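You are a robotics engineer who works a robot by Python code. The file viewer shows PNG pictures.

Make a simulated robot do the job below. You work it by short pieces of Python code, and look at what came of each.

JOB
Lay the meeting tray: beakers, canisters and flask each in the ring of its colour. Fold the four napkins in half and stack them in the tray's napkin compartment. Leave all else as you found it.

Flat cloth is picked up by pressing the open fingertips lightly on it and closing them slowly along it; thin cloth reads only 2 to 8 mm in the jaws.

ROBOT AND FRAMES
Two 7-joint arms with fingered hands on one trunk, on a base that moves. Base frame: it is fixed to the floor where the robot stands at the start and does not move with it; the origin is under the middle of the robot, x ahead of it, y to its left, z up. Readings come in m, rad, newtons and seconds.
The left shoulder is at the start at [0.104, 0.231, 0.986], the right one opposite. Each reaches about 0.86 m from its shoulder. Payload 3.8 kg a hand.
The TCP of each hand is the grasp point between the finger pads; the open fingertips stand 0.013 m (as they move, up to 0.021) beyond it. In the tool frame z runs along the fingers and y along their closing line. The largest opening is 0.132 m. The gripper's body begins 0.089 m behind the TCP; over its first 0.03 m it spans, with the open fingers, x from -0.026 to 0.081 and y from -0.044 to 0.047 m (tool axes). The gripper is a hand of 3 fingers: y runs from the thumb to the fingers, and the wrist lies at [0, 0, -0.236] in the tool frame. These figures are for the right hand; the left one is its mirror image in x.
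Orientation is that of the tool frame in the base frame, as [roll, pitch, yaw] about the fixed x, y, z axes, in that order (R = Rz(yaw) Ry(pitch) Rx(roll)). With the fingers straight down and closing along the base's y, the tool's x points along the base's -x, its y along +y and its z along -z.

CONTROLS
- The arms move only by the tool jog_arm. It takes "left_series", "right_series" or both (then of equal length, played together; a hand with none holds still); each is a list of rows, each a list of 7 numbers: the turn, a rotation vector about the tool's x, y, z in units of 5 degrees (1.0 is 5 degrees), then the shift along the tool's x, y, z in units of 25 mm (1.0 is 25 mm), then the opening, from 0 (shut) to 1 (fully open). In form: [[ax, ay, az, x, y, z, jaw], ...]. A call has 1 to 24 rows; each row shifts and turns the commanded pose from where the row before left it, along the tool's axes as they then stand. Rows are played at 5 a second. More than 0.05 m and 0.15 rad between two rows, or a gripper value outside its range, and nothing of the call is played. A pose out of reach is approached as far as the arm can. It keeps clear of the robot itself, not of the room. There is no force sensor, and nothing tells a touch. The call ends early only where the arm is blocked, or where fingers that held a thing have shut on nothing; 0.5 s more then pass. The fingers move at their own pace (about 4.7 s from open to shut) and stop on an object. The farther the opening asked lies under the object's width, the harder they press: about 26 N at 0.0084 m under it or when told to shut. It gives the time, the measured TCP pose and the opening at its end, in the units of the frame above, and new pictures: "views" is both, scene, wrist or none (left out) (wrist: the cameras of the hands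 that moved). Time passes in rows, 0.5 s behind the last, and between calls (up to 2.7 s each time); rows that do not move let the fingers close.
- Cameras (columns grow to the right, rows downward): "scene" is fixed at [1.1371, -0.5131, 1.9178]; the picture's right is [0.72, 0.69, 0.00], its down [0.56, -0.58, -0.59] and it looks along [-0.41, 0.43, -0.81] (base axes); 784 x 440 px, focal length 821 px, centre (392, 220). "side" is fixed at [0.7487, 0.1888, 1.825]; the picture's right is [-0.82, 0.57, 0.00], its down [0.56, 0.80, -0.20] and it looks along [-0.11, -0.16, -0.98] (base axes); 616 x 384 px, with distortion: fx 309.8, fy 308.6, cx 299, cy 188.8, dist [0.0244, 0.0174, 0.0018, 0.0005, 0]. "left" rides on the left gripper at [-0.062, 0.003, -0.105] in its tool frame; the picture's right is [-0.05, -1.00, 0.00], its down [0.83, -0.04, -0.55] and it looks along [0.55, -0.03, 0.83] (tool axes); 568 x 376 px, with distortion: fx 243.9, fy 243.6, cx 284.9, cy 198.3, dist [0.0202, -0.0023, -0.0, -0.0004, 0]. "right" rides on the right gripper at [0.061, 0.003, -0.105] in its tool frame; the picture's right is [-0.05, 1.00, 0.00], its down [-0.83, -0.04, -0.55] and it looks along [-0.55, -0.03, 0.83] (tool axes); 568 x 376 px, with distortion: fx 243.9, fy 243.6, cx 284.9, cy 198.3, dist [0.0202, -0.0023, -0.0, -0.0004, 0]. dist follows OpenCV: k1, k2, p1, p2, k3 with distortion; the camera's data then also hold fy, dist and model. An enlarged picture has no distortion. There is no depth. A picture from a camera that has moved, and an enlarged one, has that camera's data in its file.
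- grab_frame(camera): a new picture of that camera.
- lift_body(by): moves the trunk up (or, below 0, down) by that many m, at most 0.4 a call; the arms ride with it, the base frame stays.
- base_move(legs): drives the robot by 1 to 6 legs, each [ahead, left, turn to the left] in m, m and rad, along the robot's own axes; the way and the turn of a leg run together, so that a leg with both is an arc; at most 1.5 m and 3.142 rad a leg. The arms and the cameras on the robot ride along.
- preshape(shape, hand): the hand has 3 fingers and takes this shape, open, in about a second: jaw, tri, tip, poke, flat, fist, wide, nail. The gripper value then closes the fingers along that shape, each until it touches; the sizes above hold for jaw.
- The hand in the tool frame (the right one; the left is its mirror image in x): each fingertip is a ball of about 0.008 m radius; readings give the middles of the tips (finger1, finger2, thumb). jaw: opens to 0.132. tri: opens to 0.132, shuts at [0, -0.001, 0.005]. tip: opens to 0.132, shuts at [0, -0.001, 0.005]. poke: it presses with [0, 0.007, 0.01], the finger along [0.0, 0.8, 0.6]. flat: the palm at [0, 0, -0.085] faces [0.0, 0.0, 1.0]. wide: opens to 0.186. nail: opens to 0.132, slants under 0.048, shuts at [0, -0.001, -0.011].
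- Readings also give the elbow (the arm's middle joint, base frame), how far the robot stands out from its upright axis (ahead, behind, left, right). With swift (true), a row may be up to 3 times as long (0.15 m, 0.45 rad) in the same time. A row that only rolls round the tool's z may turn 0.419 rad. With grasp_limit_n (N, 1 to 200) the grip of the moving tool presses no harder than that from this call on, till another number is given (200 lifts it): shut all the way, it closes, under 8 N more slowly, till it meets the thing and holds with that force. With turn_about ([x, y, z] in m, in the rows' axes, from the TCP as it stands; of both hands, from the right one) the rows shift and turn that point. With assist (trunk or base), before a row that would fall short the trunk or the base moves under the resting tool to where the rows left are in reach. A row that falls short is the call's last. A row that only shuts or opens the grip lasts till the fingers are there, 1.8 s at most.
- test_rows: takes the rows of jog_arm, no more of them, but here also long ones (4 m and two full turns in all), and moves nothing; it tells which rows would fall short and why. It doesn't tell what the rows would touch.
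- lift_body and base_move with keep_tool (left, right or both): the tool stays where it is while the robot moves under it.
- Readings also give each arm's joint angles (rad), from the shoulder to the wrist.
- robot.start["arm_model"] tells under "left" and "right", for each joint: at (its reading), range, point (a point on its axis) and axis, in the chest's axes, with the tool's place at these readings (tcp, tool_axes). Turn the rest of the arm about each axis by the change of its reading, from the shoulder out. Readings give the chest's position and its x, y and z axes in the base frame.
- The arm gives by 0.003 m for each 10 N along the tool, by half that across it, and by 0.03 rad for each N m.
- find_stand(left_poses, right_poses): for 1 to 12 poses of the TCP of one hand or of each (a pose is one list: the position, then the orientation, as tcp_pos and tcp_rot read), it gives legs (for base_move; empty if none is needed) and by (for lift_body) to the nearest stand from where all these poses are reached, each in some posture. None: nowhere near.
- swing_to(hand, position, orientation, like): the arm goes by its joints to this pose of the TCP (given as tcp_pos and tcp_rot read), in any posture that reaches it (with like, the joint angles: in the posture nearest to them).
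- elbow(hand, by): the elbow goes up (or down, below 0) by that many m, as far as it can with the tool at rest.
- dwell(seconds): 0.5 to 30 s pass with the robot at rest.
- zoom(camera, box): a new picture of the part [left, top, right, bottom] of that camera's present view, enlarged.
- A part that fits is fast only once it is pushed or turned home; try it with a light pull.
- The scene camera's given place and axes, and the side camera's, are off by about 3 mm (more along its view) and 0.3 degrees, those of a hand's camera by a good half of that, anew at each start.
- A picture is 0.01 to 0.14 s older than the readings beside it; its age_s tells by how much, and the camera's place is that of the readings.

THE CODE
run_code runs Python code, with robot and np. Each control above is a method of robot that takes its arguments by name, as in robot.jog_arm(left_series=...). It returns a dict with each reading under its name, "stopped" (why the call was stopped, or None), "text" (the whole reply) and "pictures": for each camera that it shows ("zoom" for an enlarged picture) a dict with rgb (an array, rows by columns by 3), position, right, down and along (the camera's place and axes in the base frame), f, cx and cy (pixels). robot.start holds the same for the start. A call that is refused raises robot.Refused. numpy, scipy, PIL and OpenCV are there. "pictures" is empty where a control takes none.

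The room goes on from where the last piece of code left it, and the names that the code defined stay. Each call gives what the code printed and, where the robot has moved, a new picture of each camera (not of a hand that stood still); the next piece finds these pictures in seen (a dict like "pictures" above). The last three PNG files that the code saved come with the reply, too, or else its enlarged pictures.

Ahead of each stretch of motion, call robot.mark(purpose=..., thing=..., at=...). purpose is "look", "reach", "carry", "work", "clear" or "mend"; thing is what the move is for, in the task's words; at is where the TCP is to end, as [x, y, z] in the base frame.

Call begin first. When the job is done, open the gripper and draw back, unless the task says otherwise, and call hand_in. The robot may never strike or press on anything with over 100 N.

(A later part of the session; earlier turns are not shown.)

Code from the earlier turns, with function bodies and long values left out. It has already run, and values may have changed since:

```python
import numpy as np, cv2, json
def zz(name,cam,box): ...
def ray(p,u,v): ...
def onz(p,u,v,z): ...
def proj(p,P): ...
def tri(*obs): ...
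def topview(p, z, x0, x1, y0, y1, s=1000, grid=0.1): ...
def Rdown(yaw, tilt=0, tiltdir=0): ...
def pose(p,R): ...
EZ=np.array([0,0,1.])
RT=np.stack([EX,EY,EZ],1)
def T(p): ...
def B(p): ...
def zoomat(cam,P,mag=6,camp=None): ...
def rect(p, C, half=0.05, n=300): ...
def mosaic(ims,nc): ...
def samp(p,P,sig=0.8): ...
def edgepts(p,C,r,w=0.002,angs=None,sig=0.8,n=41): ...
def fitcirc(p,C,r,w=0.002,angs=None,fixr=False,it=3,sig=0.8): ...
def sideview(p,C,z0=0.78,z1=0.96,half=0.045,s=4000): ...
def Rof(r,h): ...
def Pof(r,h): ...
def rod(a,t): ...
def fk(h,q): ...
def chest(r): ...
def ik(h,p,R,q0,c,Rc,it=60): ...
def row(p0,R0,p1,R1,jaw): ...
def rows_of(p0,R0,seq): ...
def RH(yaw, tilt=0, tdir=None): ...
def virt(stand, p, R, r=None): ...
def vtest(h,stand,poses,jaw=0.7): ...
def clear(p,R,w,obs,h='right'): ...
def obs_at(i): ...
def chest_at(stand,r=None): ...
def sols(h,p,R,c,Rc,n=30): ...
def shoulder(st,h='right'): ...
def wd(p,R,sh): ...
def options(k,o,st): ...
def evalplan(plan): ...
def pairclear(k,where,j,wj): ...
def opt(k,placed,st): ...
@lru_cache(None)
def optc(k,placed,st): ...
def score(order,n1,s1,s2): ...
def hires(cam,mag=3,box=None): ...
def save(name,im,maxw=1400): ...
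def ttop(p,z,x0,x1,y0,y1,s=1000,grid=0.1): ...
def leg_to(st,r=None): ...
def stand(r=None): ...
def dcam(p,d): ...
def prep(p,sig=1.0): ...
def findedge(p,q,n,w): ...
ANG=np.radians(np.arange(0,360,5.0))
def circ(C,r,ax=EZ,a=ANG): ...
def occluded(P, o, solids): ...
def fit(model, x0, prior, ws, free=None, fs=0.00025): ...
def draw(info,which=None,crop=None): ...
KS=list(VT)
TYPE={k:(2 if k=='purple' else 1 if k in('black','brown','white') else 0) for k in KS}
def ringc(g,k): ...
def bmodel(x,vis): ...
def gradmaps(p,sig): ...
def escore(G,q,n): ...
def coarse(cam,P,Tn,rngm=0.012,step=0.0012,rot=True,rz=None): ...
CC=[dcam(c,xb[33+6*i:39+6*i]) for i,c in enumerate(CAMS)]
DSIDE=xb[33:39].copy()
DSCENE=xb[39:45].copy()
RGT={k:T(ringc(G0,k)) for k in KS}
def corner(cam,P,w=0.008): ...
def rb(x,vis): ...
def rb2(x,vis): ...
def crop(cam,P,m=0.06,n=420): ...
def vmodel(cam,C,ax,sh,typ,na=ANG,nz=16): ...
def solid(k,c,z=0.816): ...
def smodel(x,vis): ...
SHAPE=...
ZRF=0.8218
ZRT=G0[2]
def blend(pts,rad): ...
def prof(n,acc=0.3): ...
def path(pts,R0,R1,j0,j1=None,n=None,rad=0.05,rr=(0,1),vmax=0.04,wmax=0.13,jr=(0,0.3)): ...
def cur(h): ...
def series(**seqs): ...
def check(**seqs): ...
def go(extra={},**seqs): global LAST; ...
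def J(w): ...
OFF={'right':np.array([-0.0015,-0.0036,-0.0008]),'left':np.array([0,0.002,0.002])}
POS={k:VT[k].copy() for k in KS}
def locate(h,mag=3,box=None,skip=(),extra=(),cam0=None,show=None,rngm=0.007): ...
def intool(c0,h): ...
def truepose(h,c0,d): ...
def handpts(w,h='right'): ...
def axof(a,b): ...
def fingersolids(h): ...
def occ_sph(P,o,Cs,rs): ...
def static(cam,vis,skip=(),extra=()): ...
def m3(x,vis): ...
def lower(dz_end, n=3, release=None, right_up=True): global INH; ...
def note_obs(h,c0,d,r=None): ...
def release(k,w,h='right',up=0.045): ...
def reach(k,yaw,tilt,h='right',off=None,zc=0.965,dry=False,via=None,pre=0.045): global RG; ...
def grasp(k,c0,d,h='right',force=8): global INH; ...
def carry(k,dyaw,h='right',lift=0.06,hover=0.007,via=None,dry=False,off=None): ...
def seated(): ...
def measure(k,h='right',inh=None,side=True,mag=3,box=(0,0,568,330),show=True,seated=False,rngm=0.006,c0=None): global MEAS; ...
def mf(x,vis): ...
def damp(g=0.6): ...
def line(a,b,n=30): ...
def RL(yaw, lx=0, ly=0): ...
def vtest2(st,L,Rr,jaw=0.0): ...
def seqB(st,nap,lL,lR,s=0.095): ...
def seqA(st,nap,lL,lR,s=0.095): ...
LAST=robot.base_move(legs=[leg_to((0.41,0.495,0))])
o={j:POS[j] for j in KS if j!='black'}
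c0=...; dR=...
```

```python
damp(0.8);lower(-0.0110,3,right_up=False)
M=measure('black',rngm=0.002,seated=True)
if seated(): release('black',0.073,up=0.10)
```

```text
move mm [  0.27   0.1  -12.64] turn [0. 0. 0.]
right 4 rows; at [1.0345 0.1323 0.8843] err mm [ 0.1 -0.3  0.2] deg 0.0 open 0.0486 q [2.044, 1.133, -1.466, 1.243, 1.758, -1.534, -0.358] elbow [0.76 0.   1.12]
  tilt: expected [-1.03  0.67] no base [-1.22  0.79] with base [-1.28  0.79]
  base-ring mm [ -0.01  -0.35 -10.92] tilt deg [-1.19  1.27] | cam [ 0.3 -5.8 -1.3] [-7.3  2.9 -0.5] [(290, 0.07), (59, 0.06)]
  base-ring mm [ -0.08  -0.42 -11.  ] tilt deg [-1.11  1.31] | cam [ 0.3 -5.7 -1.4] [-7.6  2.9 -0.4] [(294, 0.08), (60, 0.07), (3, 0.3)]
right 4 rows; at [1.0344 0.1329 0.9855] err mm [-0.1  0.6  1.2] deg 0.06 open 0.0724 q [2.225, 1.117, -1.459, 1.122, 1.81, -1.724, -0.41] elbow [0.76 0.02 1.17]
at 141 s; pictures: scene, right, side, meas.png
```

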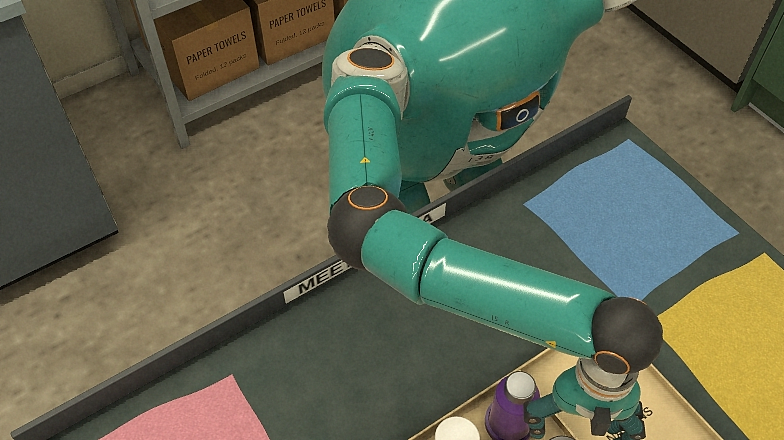

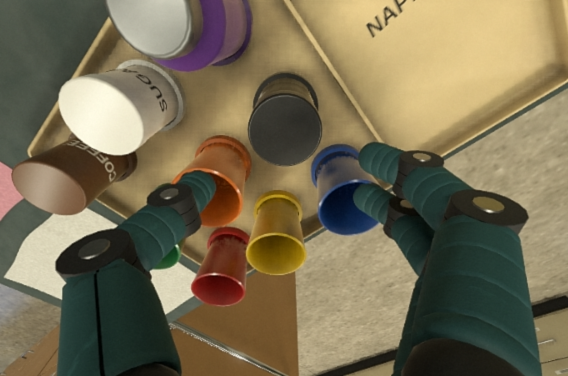

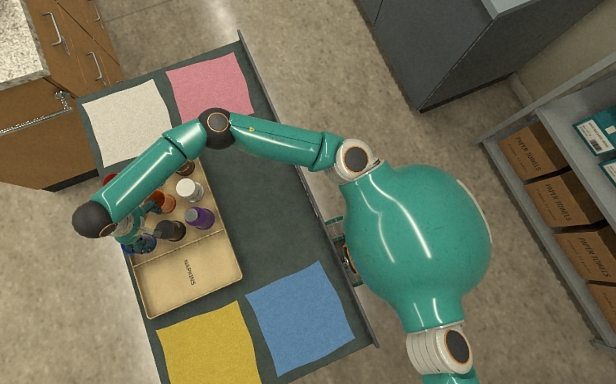

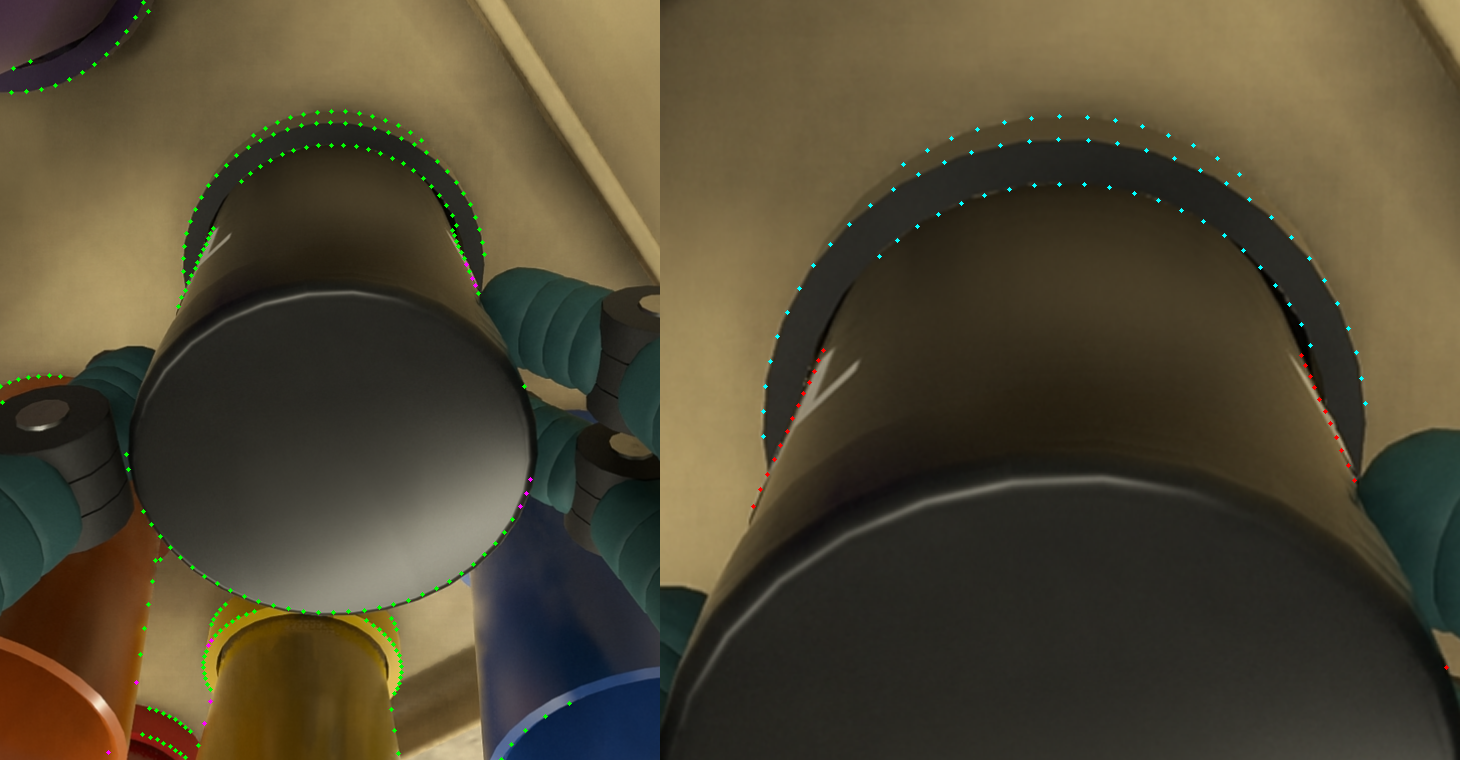

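```python
c0,cR,dR=locate('right',3,(0,0,568,376),show='t1');note_obs('right',c0,dR)
cS=prep(dcam(hires('side',6,(95,140,230,265)),DSIDE))
def allv(cams):
    for k in KS:
        def m(x,vis):
            out=[]
            for cam in cams:
                P,Tn,v=vmodel(cam,B(x[:3]),EZ,SHAPE[TYPE[k]],TYPE[k])
                if vis: v=v&(P[:,2]>ZRT+0.005)&~occluded(P,cam['position'],[solid(j,POS[j],POS[j][2]) for j in KS if j!=k])
                out.append((cam,P,Tn,v))
            return out
        x,info=fit(m,POS[k],lambda x:(x-POS[k])/0.01,[0.002,0.001]);print(k,((x-np.r_[RGT[k][:2],ZRF])*1000).round(1),[int(ok.sum()) for c,P,ok,e in info]);POS[k]=x
allv([cR,cS])
ZN=0.8176
def outline(cam,seed,box,s=2000,z=ZN,th=14):
    x0,x1,y0,y1=box;im=ttop(cam,z,x0,x1,y0,y1,s,0);lab=cv2.cvtColor(cv2.GaussianBlur(im,(0,0),1.2),cv2.COLOR_RGB2LAB).astype(float)
    v,u=int((x1-seed[0])*s),int((y1-seed[1])*s);ref=lab[v-40:v+40,u-40:u+40].mean((0,1))
    bg=np.array([75,124,131.]);d=ref-bg;t=((lab-bg)@d)/(d@d);perp=np.linalg.norm(lab-bg-t[...,None]*d,axis=-1)
    m=((t>0.5)&(perp<25)).astype(np.uint8);n,L=cv2.connectedComponents(m);m=(L==L[v,u]).astype(np.uint8)
    c=max(cv2.findContours(m,cv2.RETR_EXTERNAL,cv2.CHAIN_APPROX_NONE)[0],key=len)[:,0].astype(float)
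    return np.stack([x1-c[:,1]/s,y1-c[:,0]/s],1),im
cS2=prep(dcam(hires('side',5,(70,40,380,384)),DSIDE))
NAP={}
for k,seed in(('blue',(0.769,0.52)),('pink',(0.767,-0.295)),('white',(1.056,-0.294)),('yellow',(1.03,0.48))):
    cam=cS2 if k=='blue' else CC[0]
    cx_,cy_=(1.06,0.52) if k=='yellow' else seed
    o,im=outline(cam,seed,(cx_-0.15,cx_+0.15,cy_-0.15,cy_+0.15));NAP[k]=o
    cs_=[o[np.argmax(o@np.array(d))] for d in((1,1),(1,-1),(-1,-1),(-1,1))]
    print(k,np.array(cs_).round(4).tolist(),np.mean(cs_,0),cv2.contourArea((o*1000).astype(np.float32))/1e6)
save('t2',ttop(cS2,ZN,0.58,1.22,-0.47,0.69,1200,0))
```

```text
cam right shift(table) mm [-0.24 -6.34 -0.52] rot mrad [-1.3  3.6 -0.9] n 657 med 0.116 in 0.84
black [-1.   0.4  0.8] [74, 59]
green [0.  1.9 1.1] [31, 6]
red [ 0.8 -0.3 -0.7] [95, 24]
brown [-0.1  0.3 -0.7] [62, 6]
white [-0.6 -0.1 -0.2] [66, 63]
blue [ 2.3 -0.4 -2.4] [70, 49]
purple [ 0.1  0.3 -0.2] [30, 57]
orange [ 0.1  0.2 -0.4] [70, 47]
yellow [ 0.3 -0.2 -0.2] [95, 11]
blue [[0.896, 0.6445], [0.9035, 0.395], [0.651, 0.3905], [0.644, 0.6395]] [0.7736 0.5174] 0.06242375
pink [[0.9055, -0.182], [0.887, -0.431], [0.6355, -0.41], [0.653, -0.188]] [ 0.7702 -0.3028] 0.061695
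white [[1.186, -0.1715], [1.1895, -0.421], [0.9365, -0.421], [0.934, -0.172]] [ 1.0615 -0.2964] 0.062386625
yellow [[1.1855, 0.541], [1.1835, 0.383], [0.9315, 0.3995], [0.9455, 0.6435]] [1.0615 0.4918] 0.0496875
at 141 s; pictures: t1.png, t2.png
```

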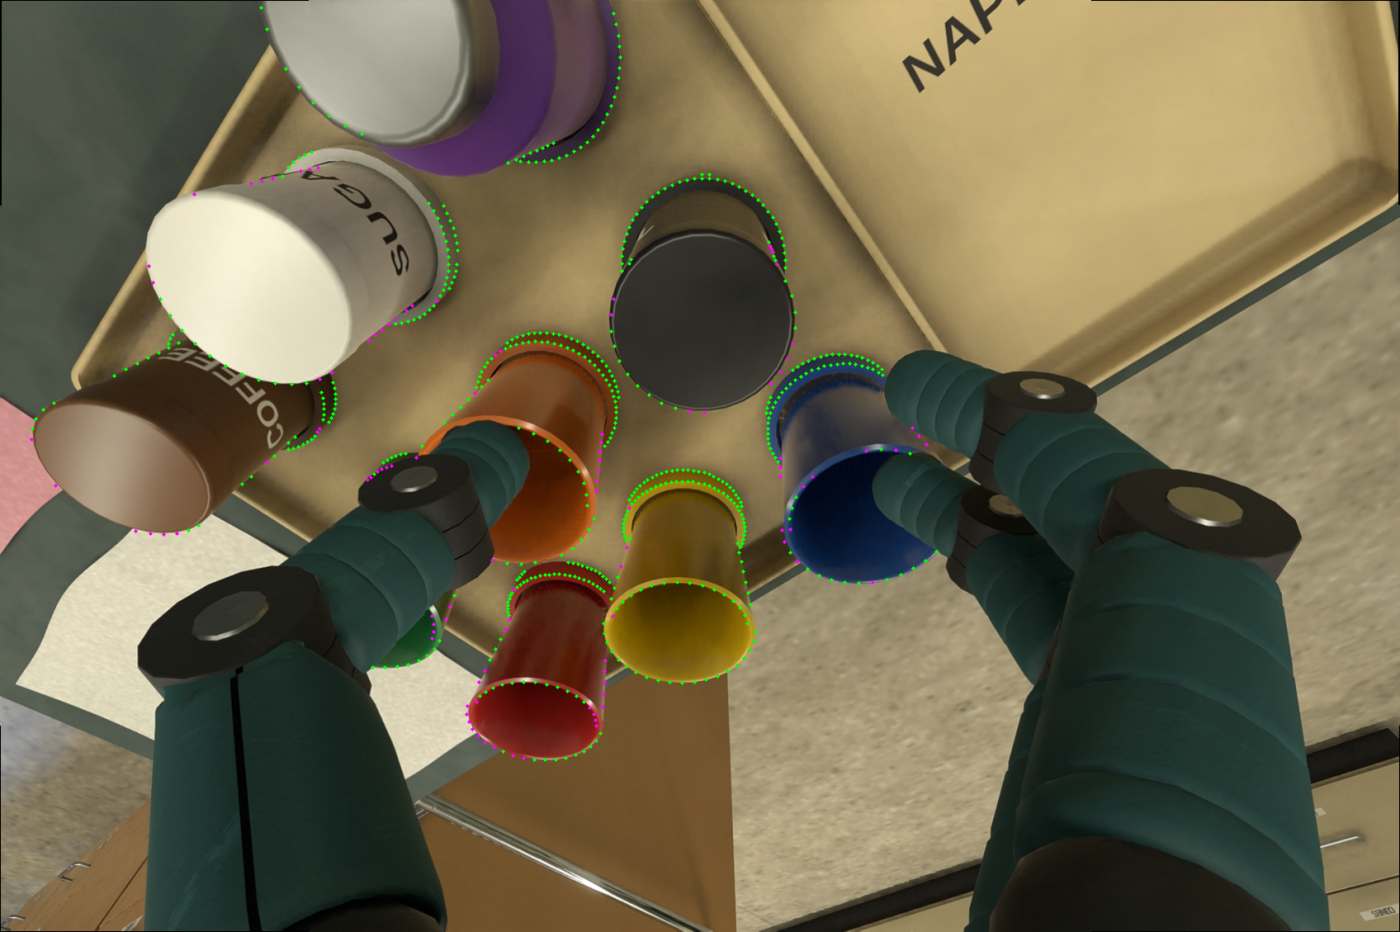

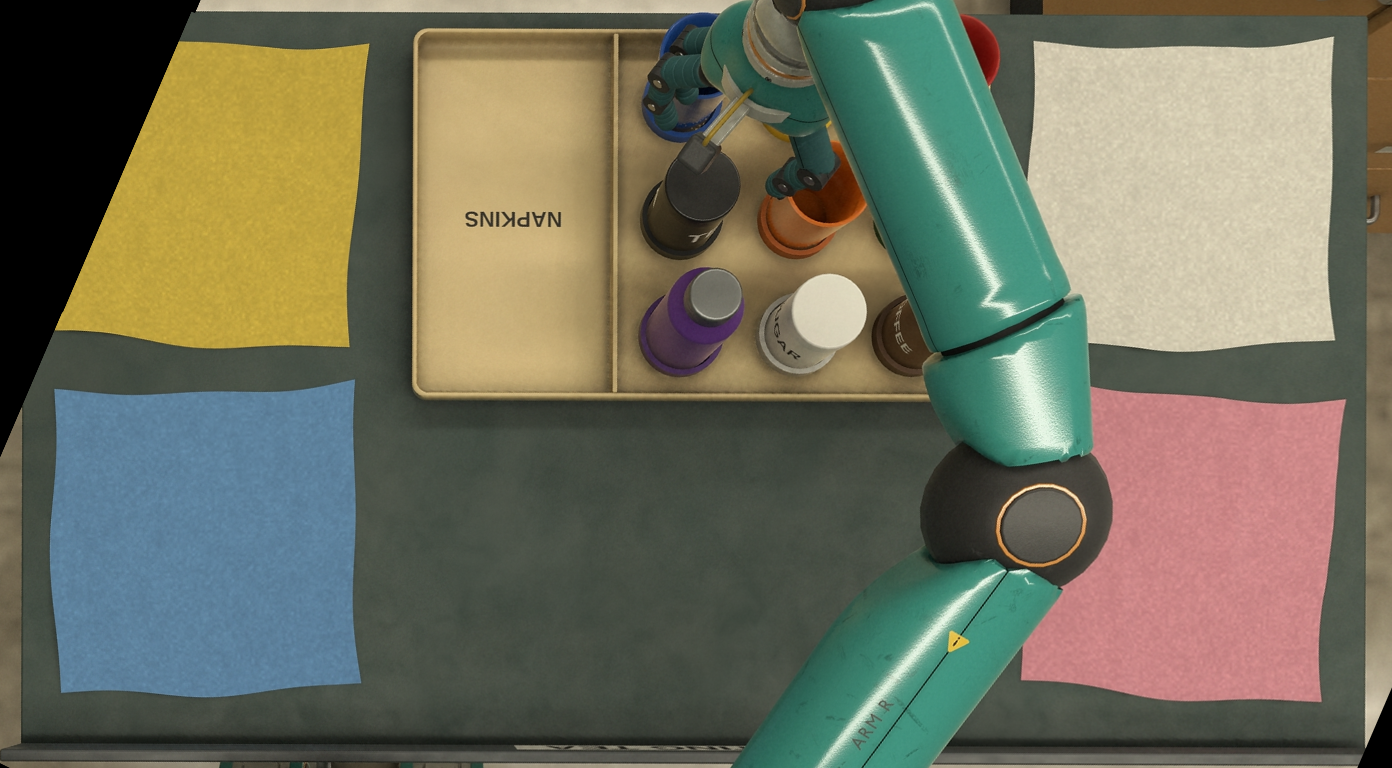

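```python
def midline(o,s=0.097):
    # fold line across (along table y); returns left and right pinch points
    cs_=np.array([o[np.argmax(o@np.array(d))] for d in((1,1),(1,-1),(-1,-1),(-1,1))])
    ey=(cs_[0]-cs_[1])+(cs_[3]-cs_[2]);ey/=np.linalg.norm(ey);ex=np.array([ey[1],-ey[0]]);c=cs_.mean(0)
    u=(o-c)@ex;v=(o-c)@ey;vs=np.linspace(-0.11,0.11,12)
    mid=[(u[(abs(v-w)<0.005)&(u>0.1)].mean()+u[(abs(v-w)<0.005)&(u<-0.1)].mean())/2 for w in vs]
    a,b=np.polyfit(vs,mid,1);vc=(v[(abs(u)<0.04)&(v>0.1)].mean()+v[(abs(u)<0.04)&(v<-0.1)].mean())/2
    print('mid offsets mm',(np.array(mid)*1000).round(1),'vc',round(vc*1000,1))
    return [c+ey*(vc+w)+ex*(a*(vc+w)+b) for w in(s,-s)]
PL,PR=midline(NAP['blue']);print(PL,PR)
def duo(m,ang,s,lL=(0,0),lR=(0,0)):
    # m: middle (table axes); ang: direction from right to left hand, deg; returns poses in base frame
    a=np.radians(ang);d=np.array([np.cos(a),np.sin(a),0])*s;m=np.array(m,float)
    return (B(m+d),RL(ang,*lL)),(B(m-d),RL(ang-180,*lR))
def t2(L,Rr):
    return check(left=[(p,R,0.3) for p,R in L],right=[(p,R,0.3) for p,R in Rr])
for nap in((0.770,0.52),(1.06,0.52)):
  for lL,lR in(((-20,28),(-18,15)),((-15,25),(-20,20)),((-5,25),(-15,20))):
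    seq=[duo([*nap,0.86],90,0.097),duo([*nap,0.83],90,0.097),duo([nap[0]-0.02*(nap[0]>1),nap[1],0.90],90,0.097),duo([min(nap[0],1.0),nap[1]-0.02,0.985],90,0.097)]
    m0=np.array([min(nap[0],1.0),nap[1]-0.02,0.985]);m1=np.array([1.035,0.2,0.985])
    for u in(0.25,0.5,0.75,1): seq.append(duo(m0+(m1-m0)*u,90+90*u,0.097,np.array(lL)*u,np.array(lR)*u))
    for y,z in((0.2,0.95),(0.26,0.91),(0.315,0.84)): seq.append(duo([1.035,y,z],180,0.097,lL,lR))
    L=[(B([0.82,0.75,1.0]),RL(45))]+[x[0] for x in seq];Rr=[(B([0.9,0.3,1.0]),RL(-60))]+[x[1] for x in seq]
    print(nap,lL,lR,t2(L,Rr))
```

```text
mid offsets mm [-1.3 -3.1 -4.5 -5.7 -6.3 -6.8 -6.9 -6.2 -5.1 -3.6 -2.1 -0.8] vc 3.9
[0.7668 0.6181] [0.7716 0.4242]
(0.77, 0.52) (-20, 28) (-18, 15) every row is in reach
(0.77, 0.52) (-15, 25) (-20, 20) every row is in reach
(0.77, 0.52) (-5, 25) (-15, 20) every row is in reach
(1.06, 0.52) (-20, 28) (-18, 15) every row is in reach
(1.06, 0.52) (-15, 25) (-20, 20) every row is in reach
(1.06, 0.52) (-5, 25) (-15, 20) every row is in reach
at 141 s; pictures: scene, side
```

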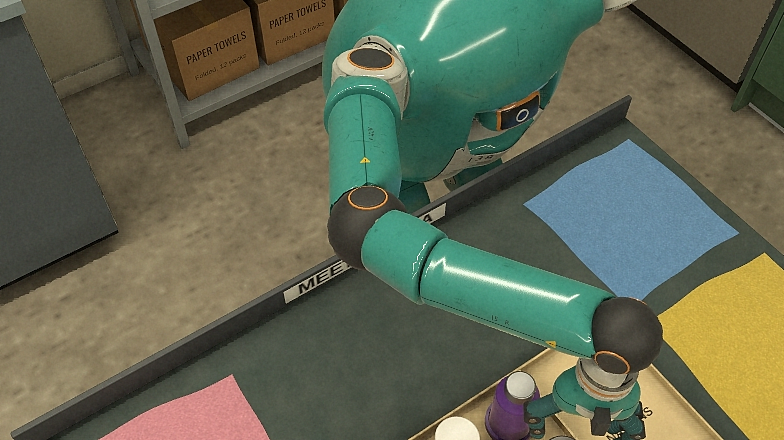

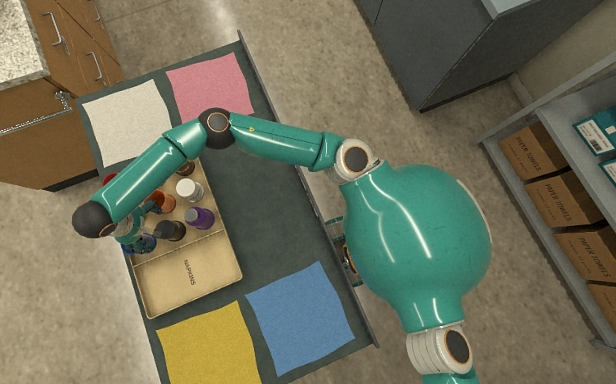

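```python
PL=PL+[0.001,0];PR=PR+[0.001,0]
ANGN=np.degrees(np.arctan2(*(PL-PR)[::-1]));WP=0.046
OFF['right']=B([0.004,-0.001,-0.0005]);OFF['left']=B([0,0.002,0.001])
gl=B([*PL,0.846])-OFF['left'];gr=B([*PR,0.846])-OFF['right']
p,R=cur('right');pl,Rl=cur('left')
def both(fl,fr):
    n=max(len(fl(None)),len(fr(None)));return fl(n),fr(n)
sl,sr=both(lambda n:path([pl,B([0.80,0.66,0.95]),gl+EZ*0.05,gl],Rl,RL(ANGN),1,J(WP),n=n,rad=0.06,rr=(0,0.9),jr=(0,0.1)),
           lambda n:path([p,B([0.98,0.27,0.99]),gr+EZ*0.08,gr],R,RL(ANGN-180),J(0.073),J(WP),n=n,rad=0.07,rr=(0,0.9)))
print(len(sl),check(left=sl,right=sr),min((clear(pp,RR_,jj*0.132,POS) for pp,RR_,jj in sr),key=lambda x:x[0]))
if 'every row' in check(left=sl,right=sr):
    robot.mark(purpose='reach',thing='blue napkin',at=B([*PR,0.83]).tolist())
    go(left=sl,right=sr);print(LAST['left_fingertips'],LAST['right_fingertips'])
```

```text
22 every row is in reach (np.float64(0.037625289453924446), 'purple')
left 22 rows; at [0.7678 0.616  0.8444] err mm [ 0.  -0.1 -0.6] deg 0.31 open 0.047 q [2.356, 1.445, -1.873, 2.438, -1.45, 1.206, 1.424] elbow [0.69 0.89 1.18]
right 22 rows; at [0.7689 0.4256 0.8462] err mm [ 0.4  0.4 -0.3] deg 0.43 open 0.0456 q [2.293, 0.721, -1.595, 2.08, 1.761, -1.265, 1.765] elbow [0.81 0.14 1.17]
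[[-0.0122, 0.0304, 0.0052], [0.0117, 0.0305, 0.004], [0.0, -0.0312, 0.0041]] [[0.0126, 0.0304, 0.0066], [-0.0115, 0.0312, 0.0048], [0.0001, -0.0323, 0.0035]]
at 145 s; pictures: scene, right, left, side
```

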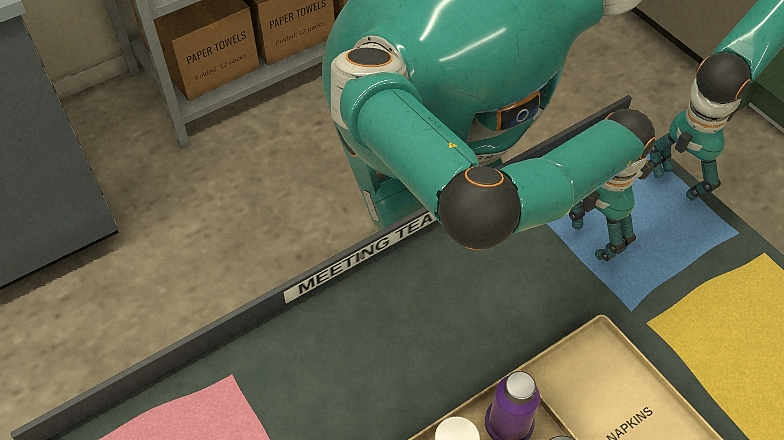

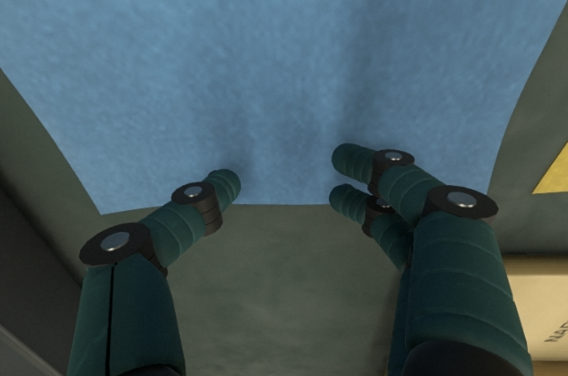

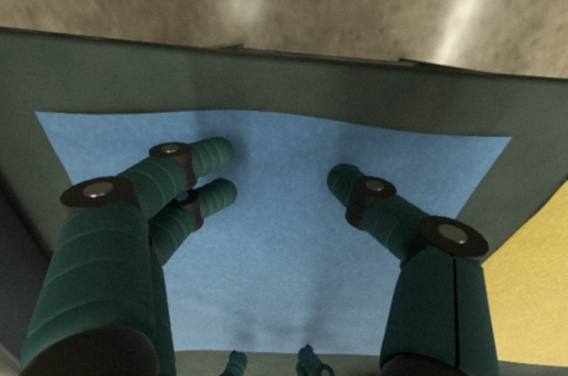

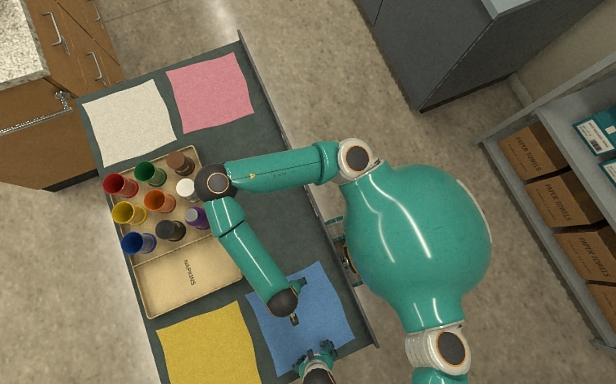

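```python
from scipy.ndimage import gaussian_filter1d
def polyl(o,step=10,sig=4):
    s=gaussian_filter1d(o,sig,axis=0,mode='wrap');t=np.roll(s,-5,0)-np.roll(s,5,0);t/=np.linalg.norm(t,axis=1)[:,None]
    k=np.abs((np.roll(t,-10,0)*np.roll(t,10,0)).sum(1))>0.97;i=np.arange(0,len(o),step);i=i[k[i]]
    return np.c_[s[i],np.full(len(i),ZN)]@RT.T,np.c_[t[i],np.zeros(len(i))]@RT.T
def locnap(h,names,mag=2.5,show=None,c0=None):
    c0=prep(c0 or hires(h,mag));d0=np.r_[OFF[h],0,0,0];FS,FR=fingersolids(h)
    P=np.vstack([polyl(NAP[k])[0] for k in names]);Tn=np.vstack([polyl(NAP[k])[1] for k in names])
    Pt=P@RT;keep=~((Pt[:,0]>0.94)&(Pt[:,1]>0.535)) if not YFULL else np.ones(len(P),bool);P=P[keep];Tn=Tn[keep]
    c1=dcam(c0,d0);v=~occ_sph(P,c1['position'],FS,FR*1.15)
    d=coarse(c1,P[v],Tn[v],0.010,0.001,rot=False,rz=np.arange(-0.005,0.0051,0.001))+d0
    def m(x,vis):
        c=dcam(c0,x);return [(c,P,Tn,v)]
    x,info=fit(m,d,lambda x:(x-d0)/np.array([.004]*3+[.006]*3),[0.003,0.002,0.001,0.0007])
    c,P_,ok,e=info[0];print('cam',h,'shift mm',(T(x[:3])*1000).round(2),'rot',(T(x[3:])*1000).round(1),'n',ok.sum(),'med',round(np.median(abs(e))*1000,3),'in',round(np.mean(abs(e)<4e-4),2))
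    im=draw(info);p,R=cur(h)
    for t in LAST[h+'_fingertips']:
        X=p+R@np.array(t);dd=X-c0['position'];dd/=np.linalg.norm(dd);Q,_=circ(X,0.008,dd)
        for u,vv in proj(c0,Q): cv2.circle(im,(int(u),int(vv)),1,(255,255,0),-1)
    if show: save(show,im)
    return c0,c,x
YFULL=False
cl0,cl,dl=locnap('left',['blue','yellow'],show='t1');cr0,cr,dr=locnap('right',['blue','yellow'],show='t2')
cz=dcam(zoomat('scene',B([0.77,0.52,0.85]),4),DSCENE);im=cz['rgb'].copy()
for h,c_,d_ in(('left',cl0,dl),('right',cr0,dr)):
    pt,Rt=truepose(h,c_,d_);print(h,T(pt),[T(pt+Rt@np.array(t)).round(4).tolist() for t in LAST[h+'_fingertips']])
    for t in LAST[h+'_fingertips']:
        X=pt+Rt@np.array(t);dd=X-cz['position'];dd/=np.linalg.norm(dd);Q,_=circ(X,0.008,dd,ANG[::3])
        for u,vv in proj(cz,Q): cv2.circle(im,(int(round(u)),int(round(vv))),0,(255,255,0),-1)
save('t3',cv2.resize(im,None,fx=1.8,fy=1.8,interpolation=cv2.INTER_CUBIC),1500)
```

```text
cam left shift mm [ 6.12  4.63 -0.52] rot [ 3.9 -2.6 -1.8] n 109 med 0.078 in 0.88
cam right shift mm [ 5.39  0.43 -1.81] rot [ -3.8 -10.    2.4] n 58 med 0.061 in 0.98
left [0.7741 0.621  0.8437] [[0.7435, 0.6327, 0.8385], [0.7438, 0.6088, 0.8395], [0.8053, 0.6217, 0.8397]]
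right [0.7755 0.4256 0.8446] [[0.8055, 0.4391, 0.8381], [0.8071, 0.415, 0.8399], [0.7432, 0.4247, 0.841]]
at 145 s; pictures: t1.png, t2.png, t3.png
```

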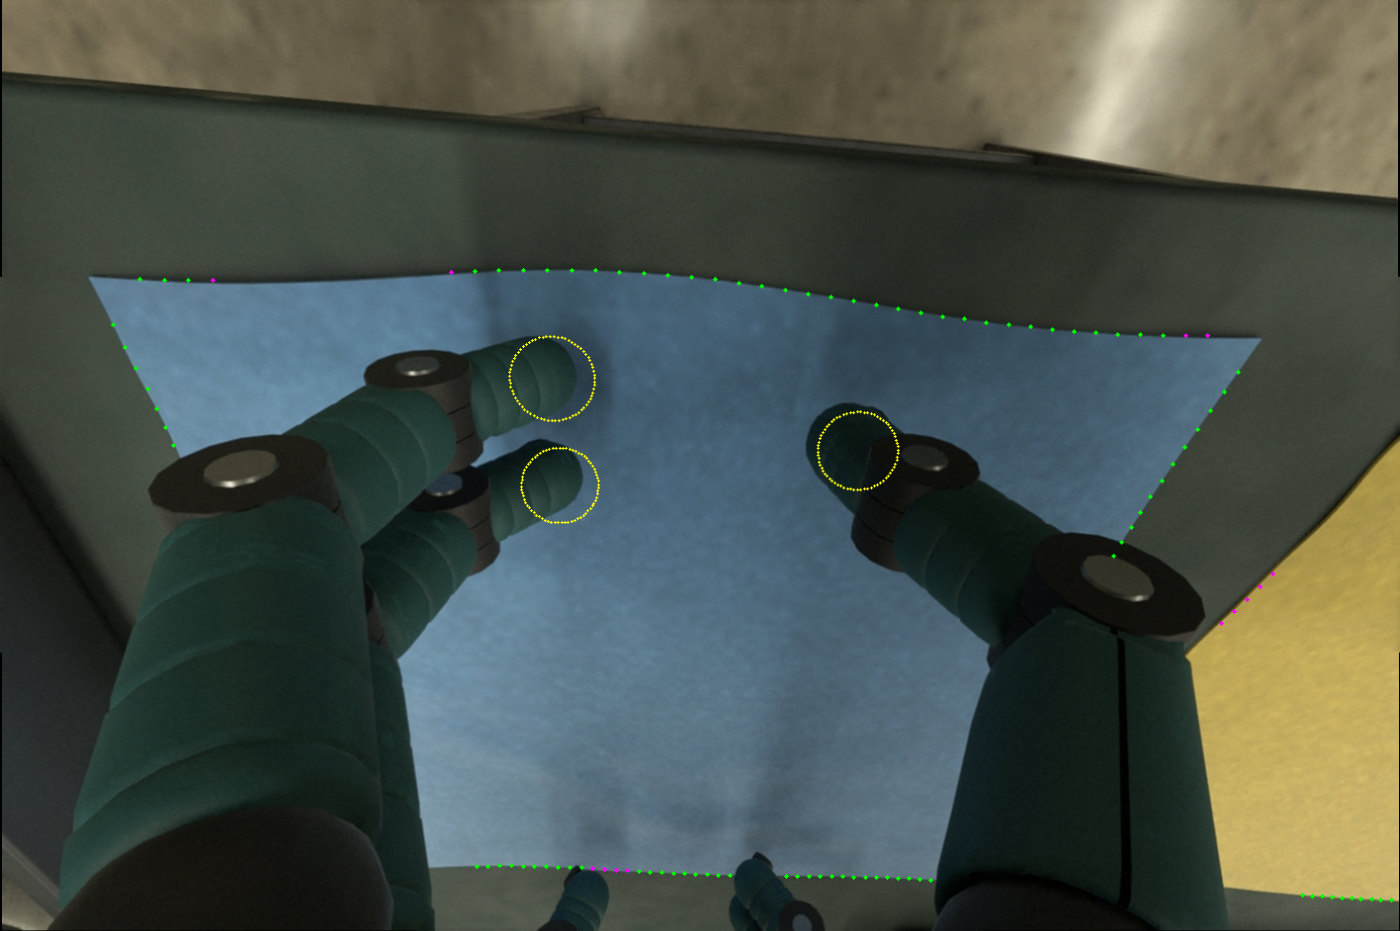

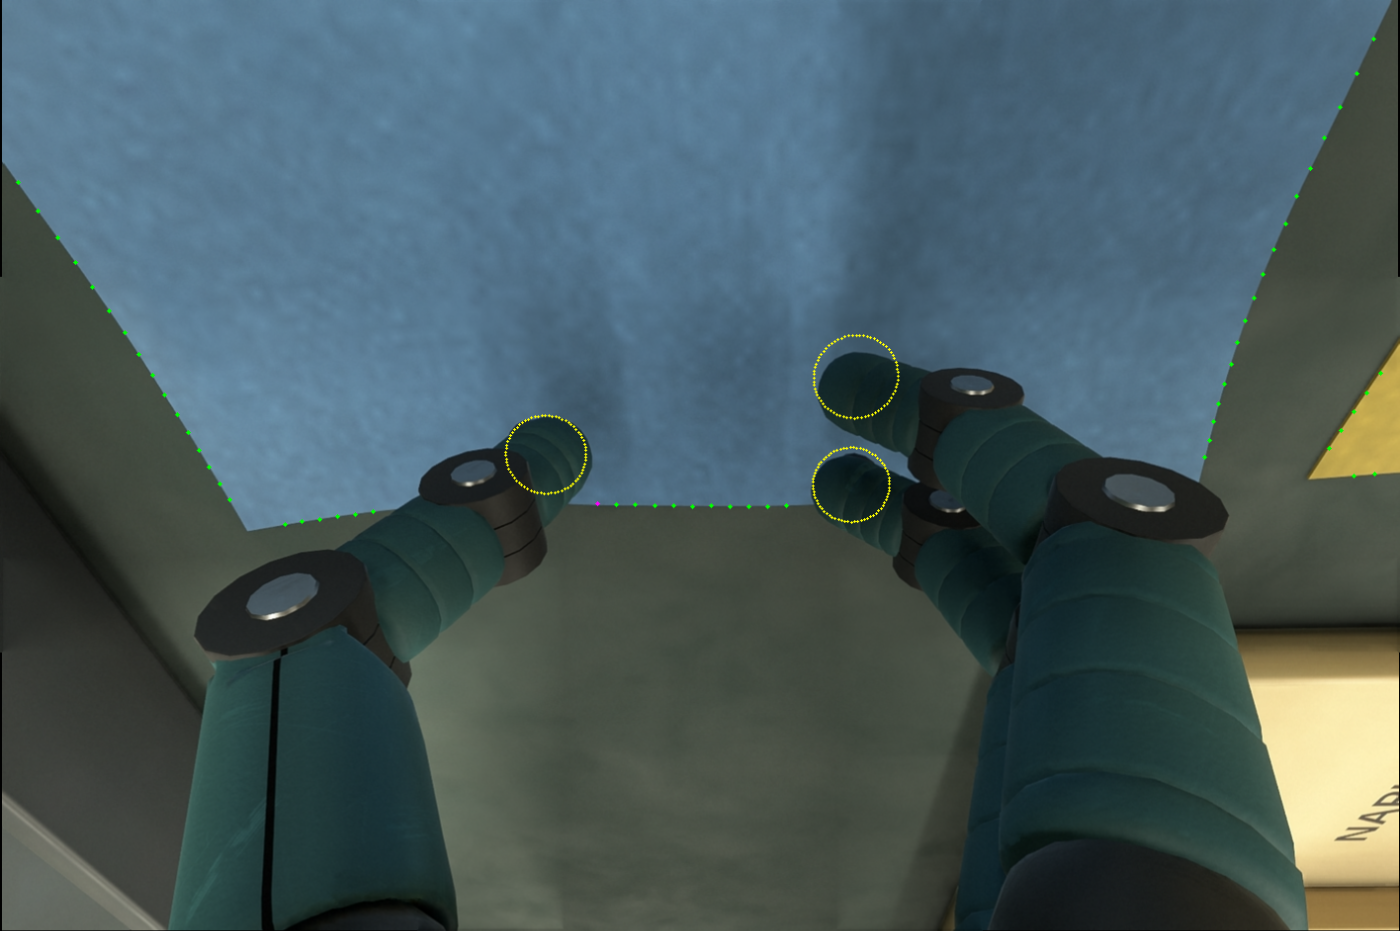

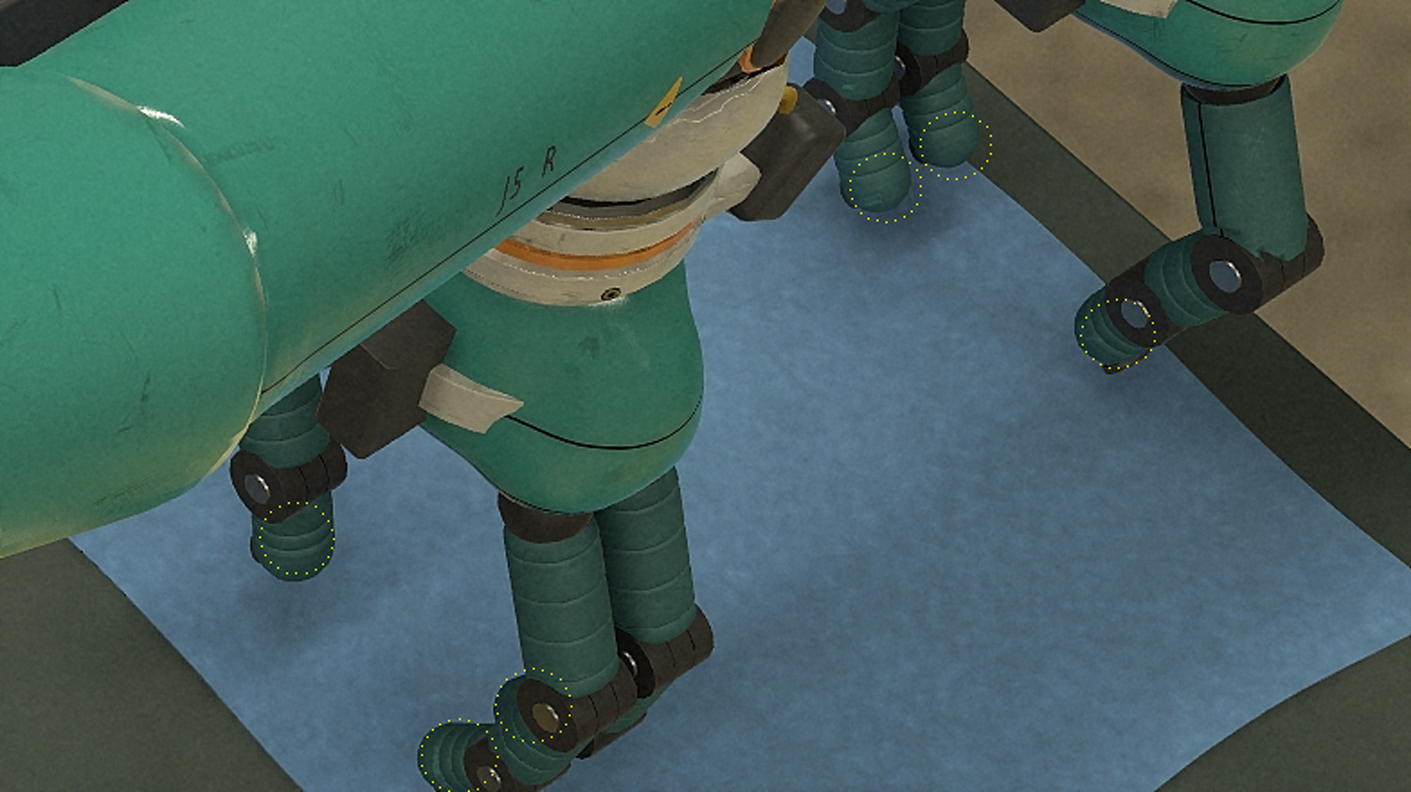

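```python
note_obs('left',cl0,dl);note_obs('right',cr0,dr)
MOUNT={'left':np.array([-0.0008,0.003,0.0]),'right':np.array([-0.001,0.0006,0.0])}
ZP=0.8176+0.0125-0.0018
def handpose(h,c_,d_):
    pt,Rt=truepose(h,c_,d_);return pt+Rt@MOUNT[h],Rt
def touchdown(PL,PR,obs,zp=ZP):
    ang=np.degrees(np.arctan2(*(PL-PR)[::-1]));sq={}
    for h,P,Rg in(('left',PL,RL(ang)),('right',PR,RL(ang-180))):
        pt,Rt=handpose(h,*obs[h]);p,R=cur(h);OFF[h]=pt-p;dp=B([*P,zp])-pt;R1=Rg@Rt.T@R;j=J(WP)
        print(h,'step',(T(dp)*1000).round(1))
        a=p+np.array([dp[0],dp[1],dp[2]*0.45])
        sq[h]=[(a,R1,j),(p+dp+EZ*0.004,R1,j),(p+dp+EZ*0.0015,R1,j),(p+dp,R1,j)]
    go(dict(grasp_limit_n=200),**sq);print(LAST['left_fingertips'],LAST['right_fingertips'])
touchdown(PL,PR,{'left':(cl0,dl),'right':(cr0,dr)})
save('t1',zoomat('scene',B([0.77,0.52,0.83]),4));save('t2',robot.zoom(camera='left',box=[180,290,380,376])['pictures']['zoom'])
```

```text
left step [ -3.3  -3.6 -15.4]
right step [ -3.6  -0.4 -16.3]
left 4 rows; at [0.764  0.6119 0.8321] err mm [-0.5 -0.4  3.1] deg 0.28 open 0.047 q [2.318, 1.428, -1.883, 2.445, -1.492, 1.173, 1.457] elbow [0.7  0.88 1.18]
right 4 rows; at [0.7651 0.425  0.8328] err mm [-0.3 -0.2  2.9] deg 0.45 open 0.0459 q [2.279, 0.709, -1.625, 2.093, 1.724, -1.234, 1.798] elbow [0.81 0.14 1.16]
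[[-0.0122, 0.0304, 0.0047], [0.0119, 0.0304, 0.005], [0.0, -0.0312, 0.0041]] [[0.0126, 0.0312, 0.0053], [-0.0115, 0.0312, 0.0048], [0.0001, -0.0323, 0.0035]]
at 146 s; pictures: scene, right, left, side, t1.png, t2.png
```

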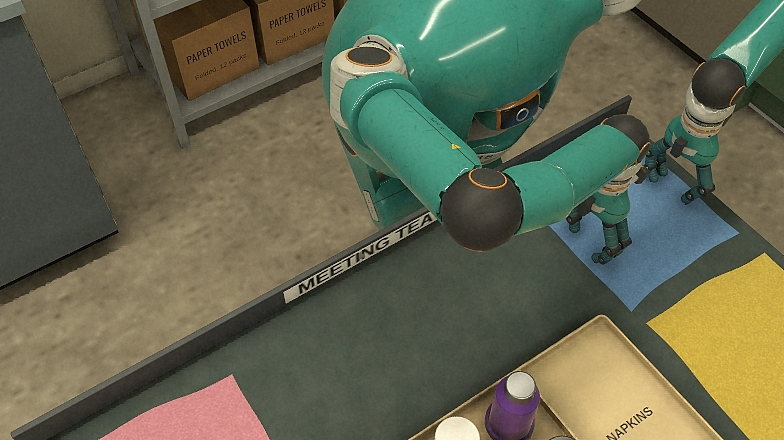

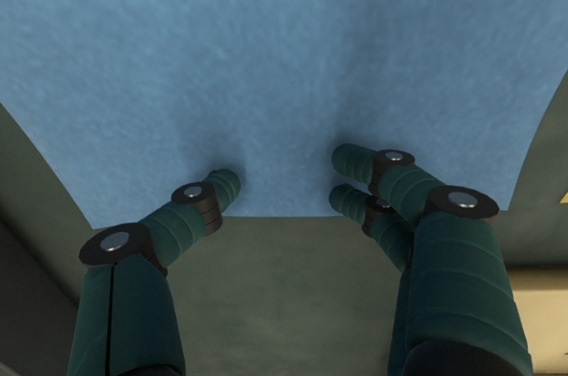

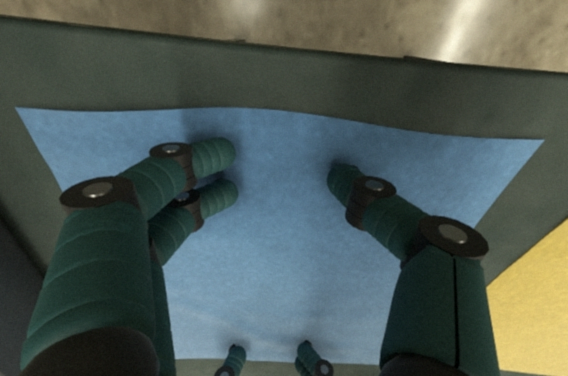

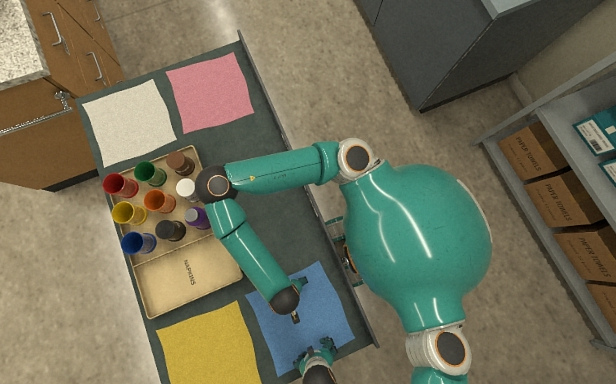

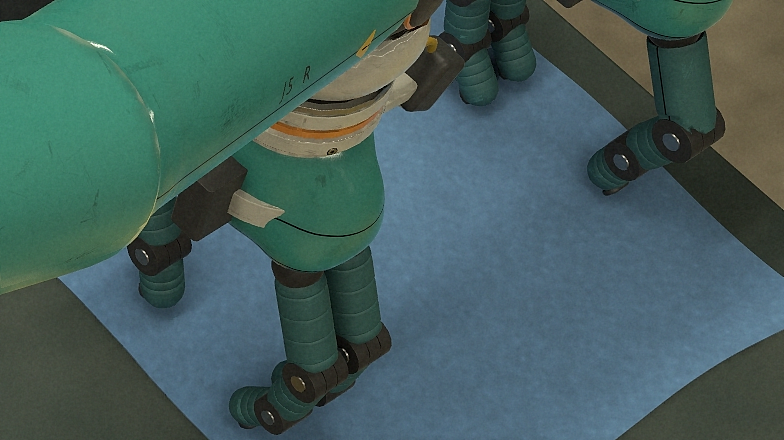

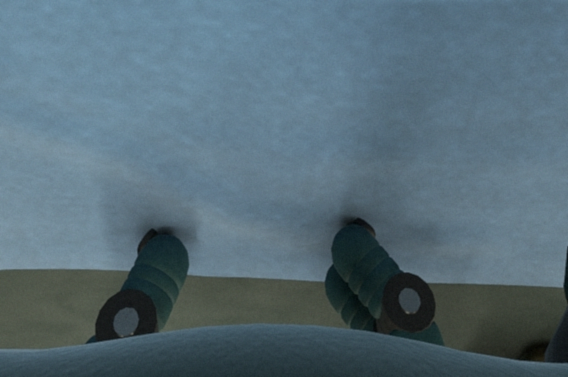

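```python
def pinch(ease=0.0008):
    sq={}
    for h in('left','right'):
        p,R=cur(h);ws=[0.039,0.032,0.025,0.018,0.011,0,0]
        sq[h]=[(p+EZ*ease,R,J(w)) for w in ws]
    go(**sq);print(LAST['left_fingertips'],LAST['right_fingertips'],LAST['time_s'])
robot.mark(purpose='reach',thing='blue napkin',at=cur('right')[0].tolist())
pinch()
save('t1',zoomat('scene',B([0.77,0.52,0.83]),3))
```

```text
STOPPED stopped in row 2 (right hand): the held thing left the tool; the commanded pose is now the measured one
left 7 rows; at [0.7654 0.6117 0.8323] err mm [ 1.5 -0.2 -0.6] deg 0.43 open 0.0327 q [2.32, 1.429, -1.881, 2.449, -1.499, 1.171, 1.463] elbow [0.7  0.88 1.18]
right 7 rows; at [0.7638 0.425  0.8331] err mm [-1.2  0.  -0.5] deg 0.28 open 0.0317 q [2.281, 0.707, -1.623, 2.094, 1.728, -1.236, 1.798] elbow [0.81 0.14 1.16]
[[-0.0119, 0.023, 0.0054], [0.0116, 0.0227, 0.0043], [0.0005, -0.0245, 0.0042]] [[0.0121, 0.023, 0.0044], [-0.0127, 0.0242, 0.0049], [-0.0002, -0.0258, 0.0047]] 148.0
at 148 s; pictures: scene, right, left, side, t1.png
```

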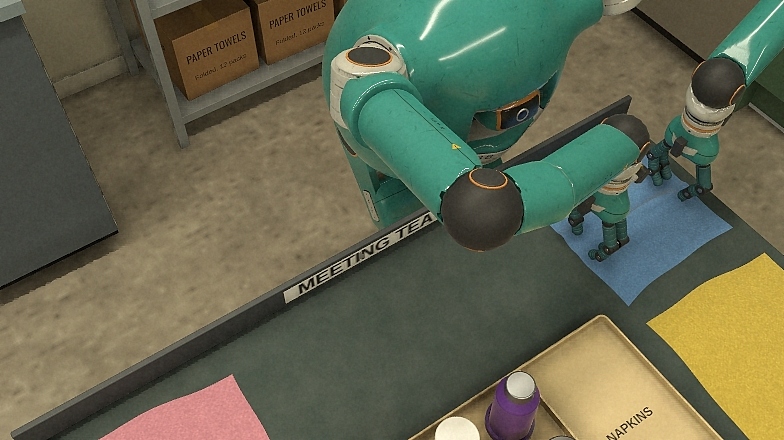

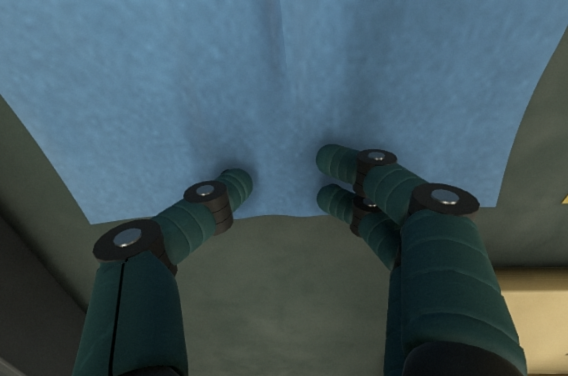

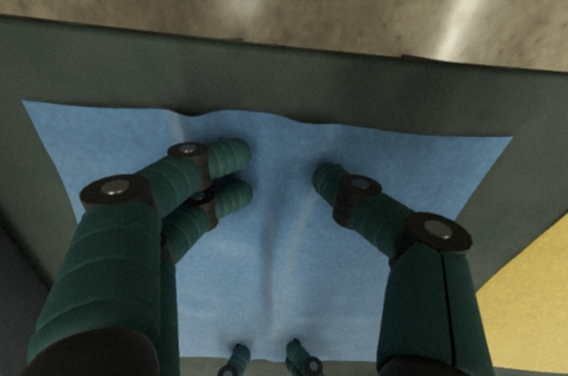

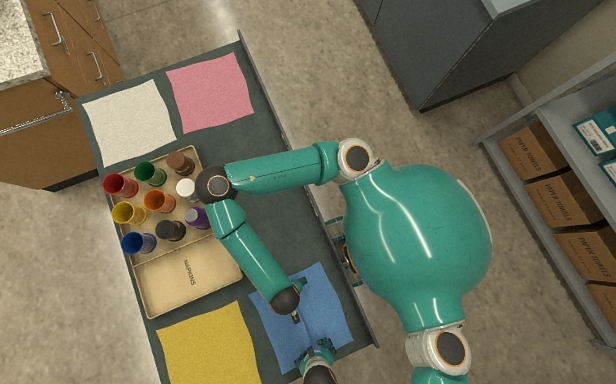

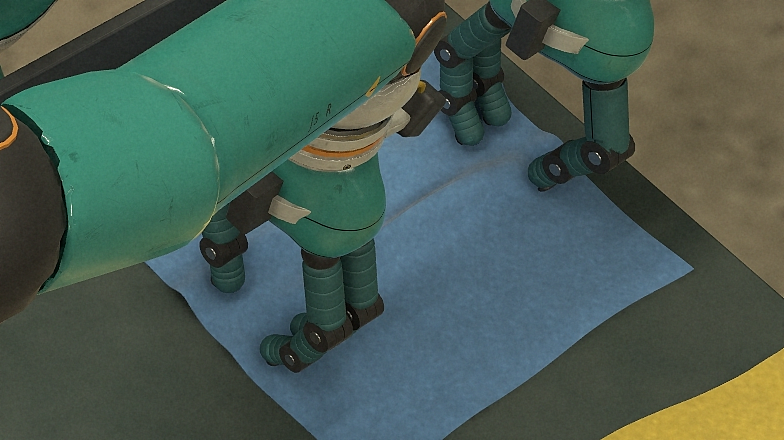

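```python
def outl(im,o,box,s,col=(255,255,0)):
    x0,x1,y0,y1=box
    for x,y in o[::8]: cv2.circle(im,(int((y1-y)*s),int((x1-x)*s)),0,col,-1)
    return im
box=(0.62,0.92,0.37,0.67)
a=dcam(hires('scene',4,(510,120,760,320)),DSCENE);b=dcam(hires('side',6,(235,250,365,384)),DSIDE)
l0=hires('left',2.5);l=dcam(l0,dl);r0=hires('right',2.5);r_=dcam(r0,dr)
save('t1',mosaic([outl(ttop(c,ZN,*box,2200,0),NAP['blue'],box,2200) for c in(a,b,l,r_)],2))
save('t2',l0)
```

```text
at 148 s; pictures: t1.png, t2.png
```

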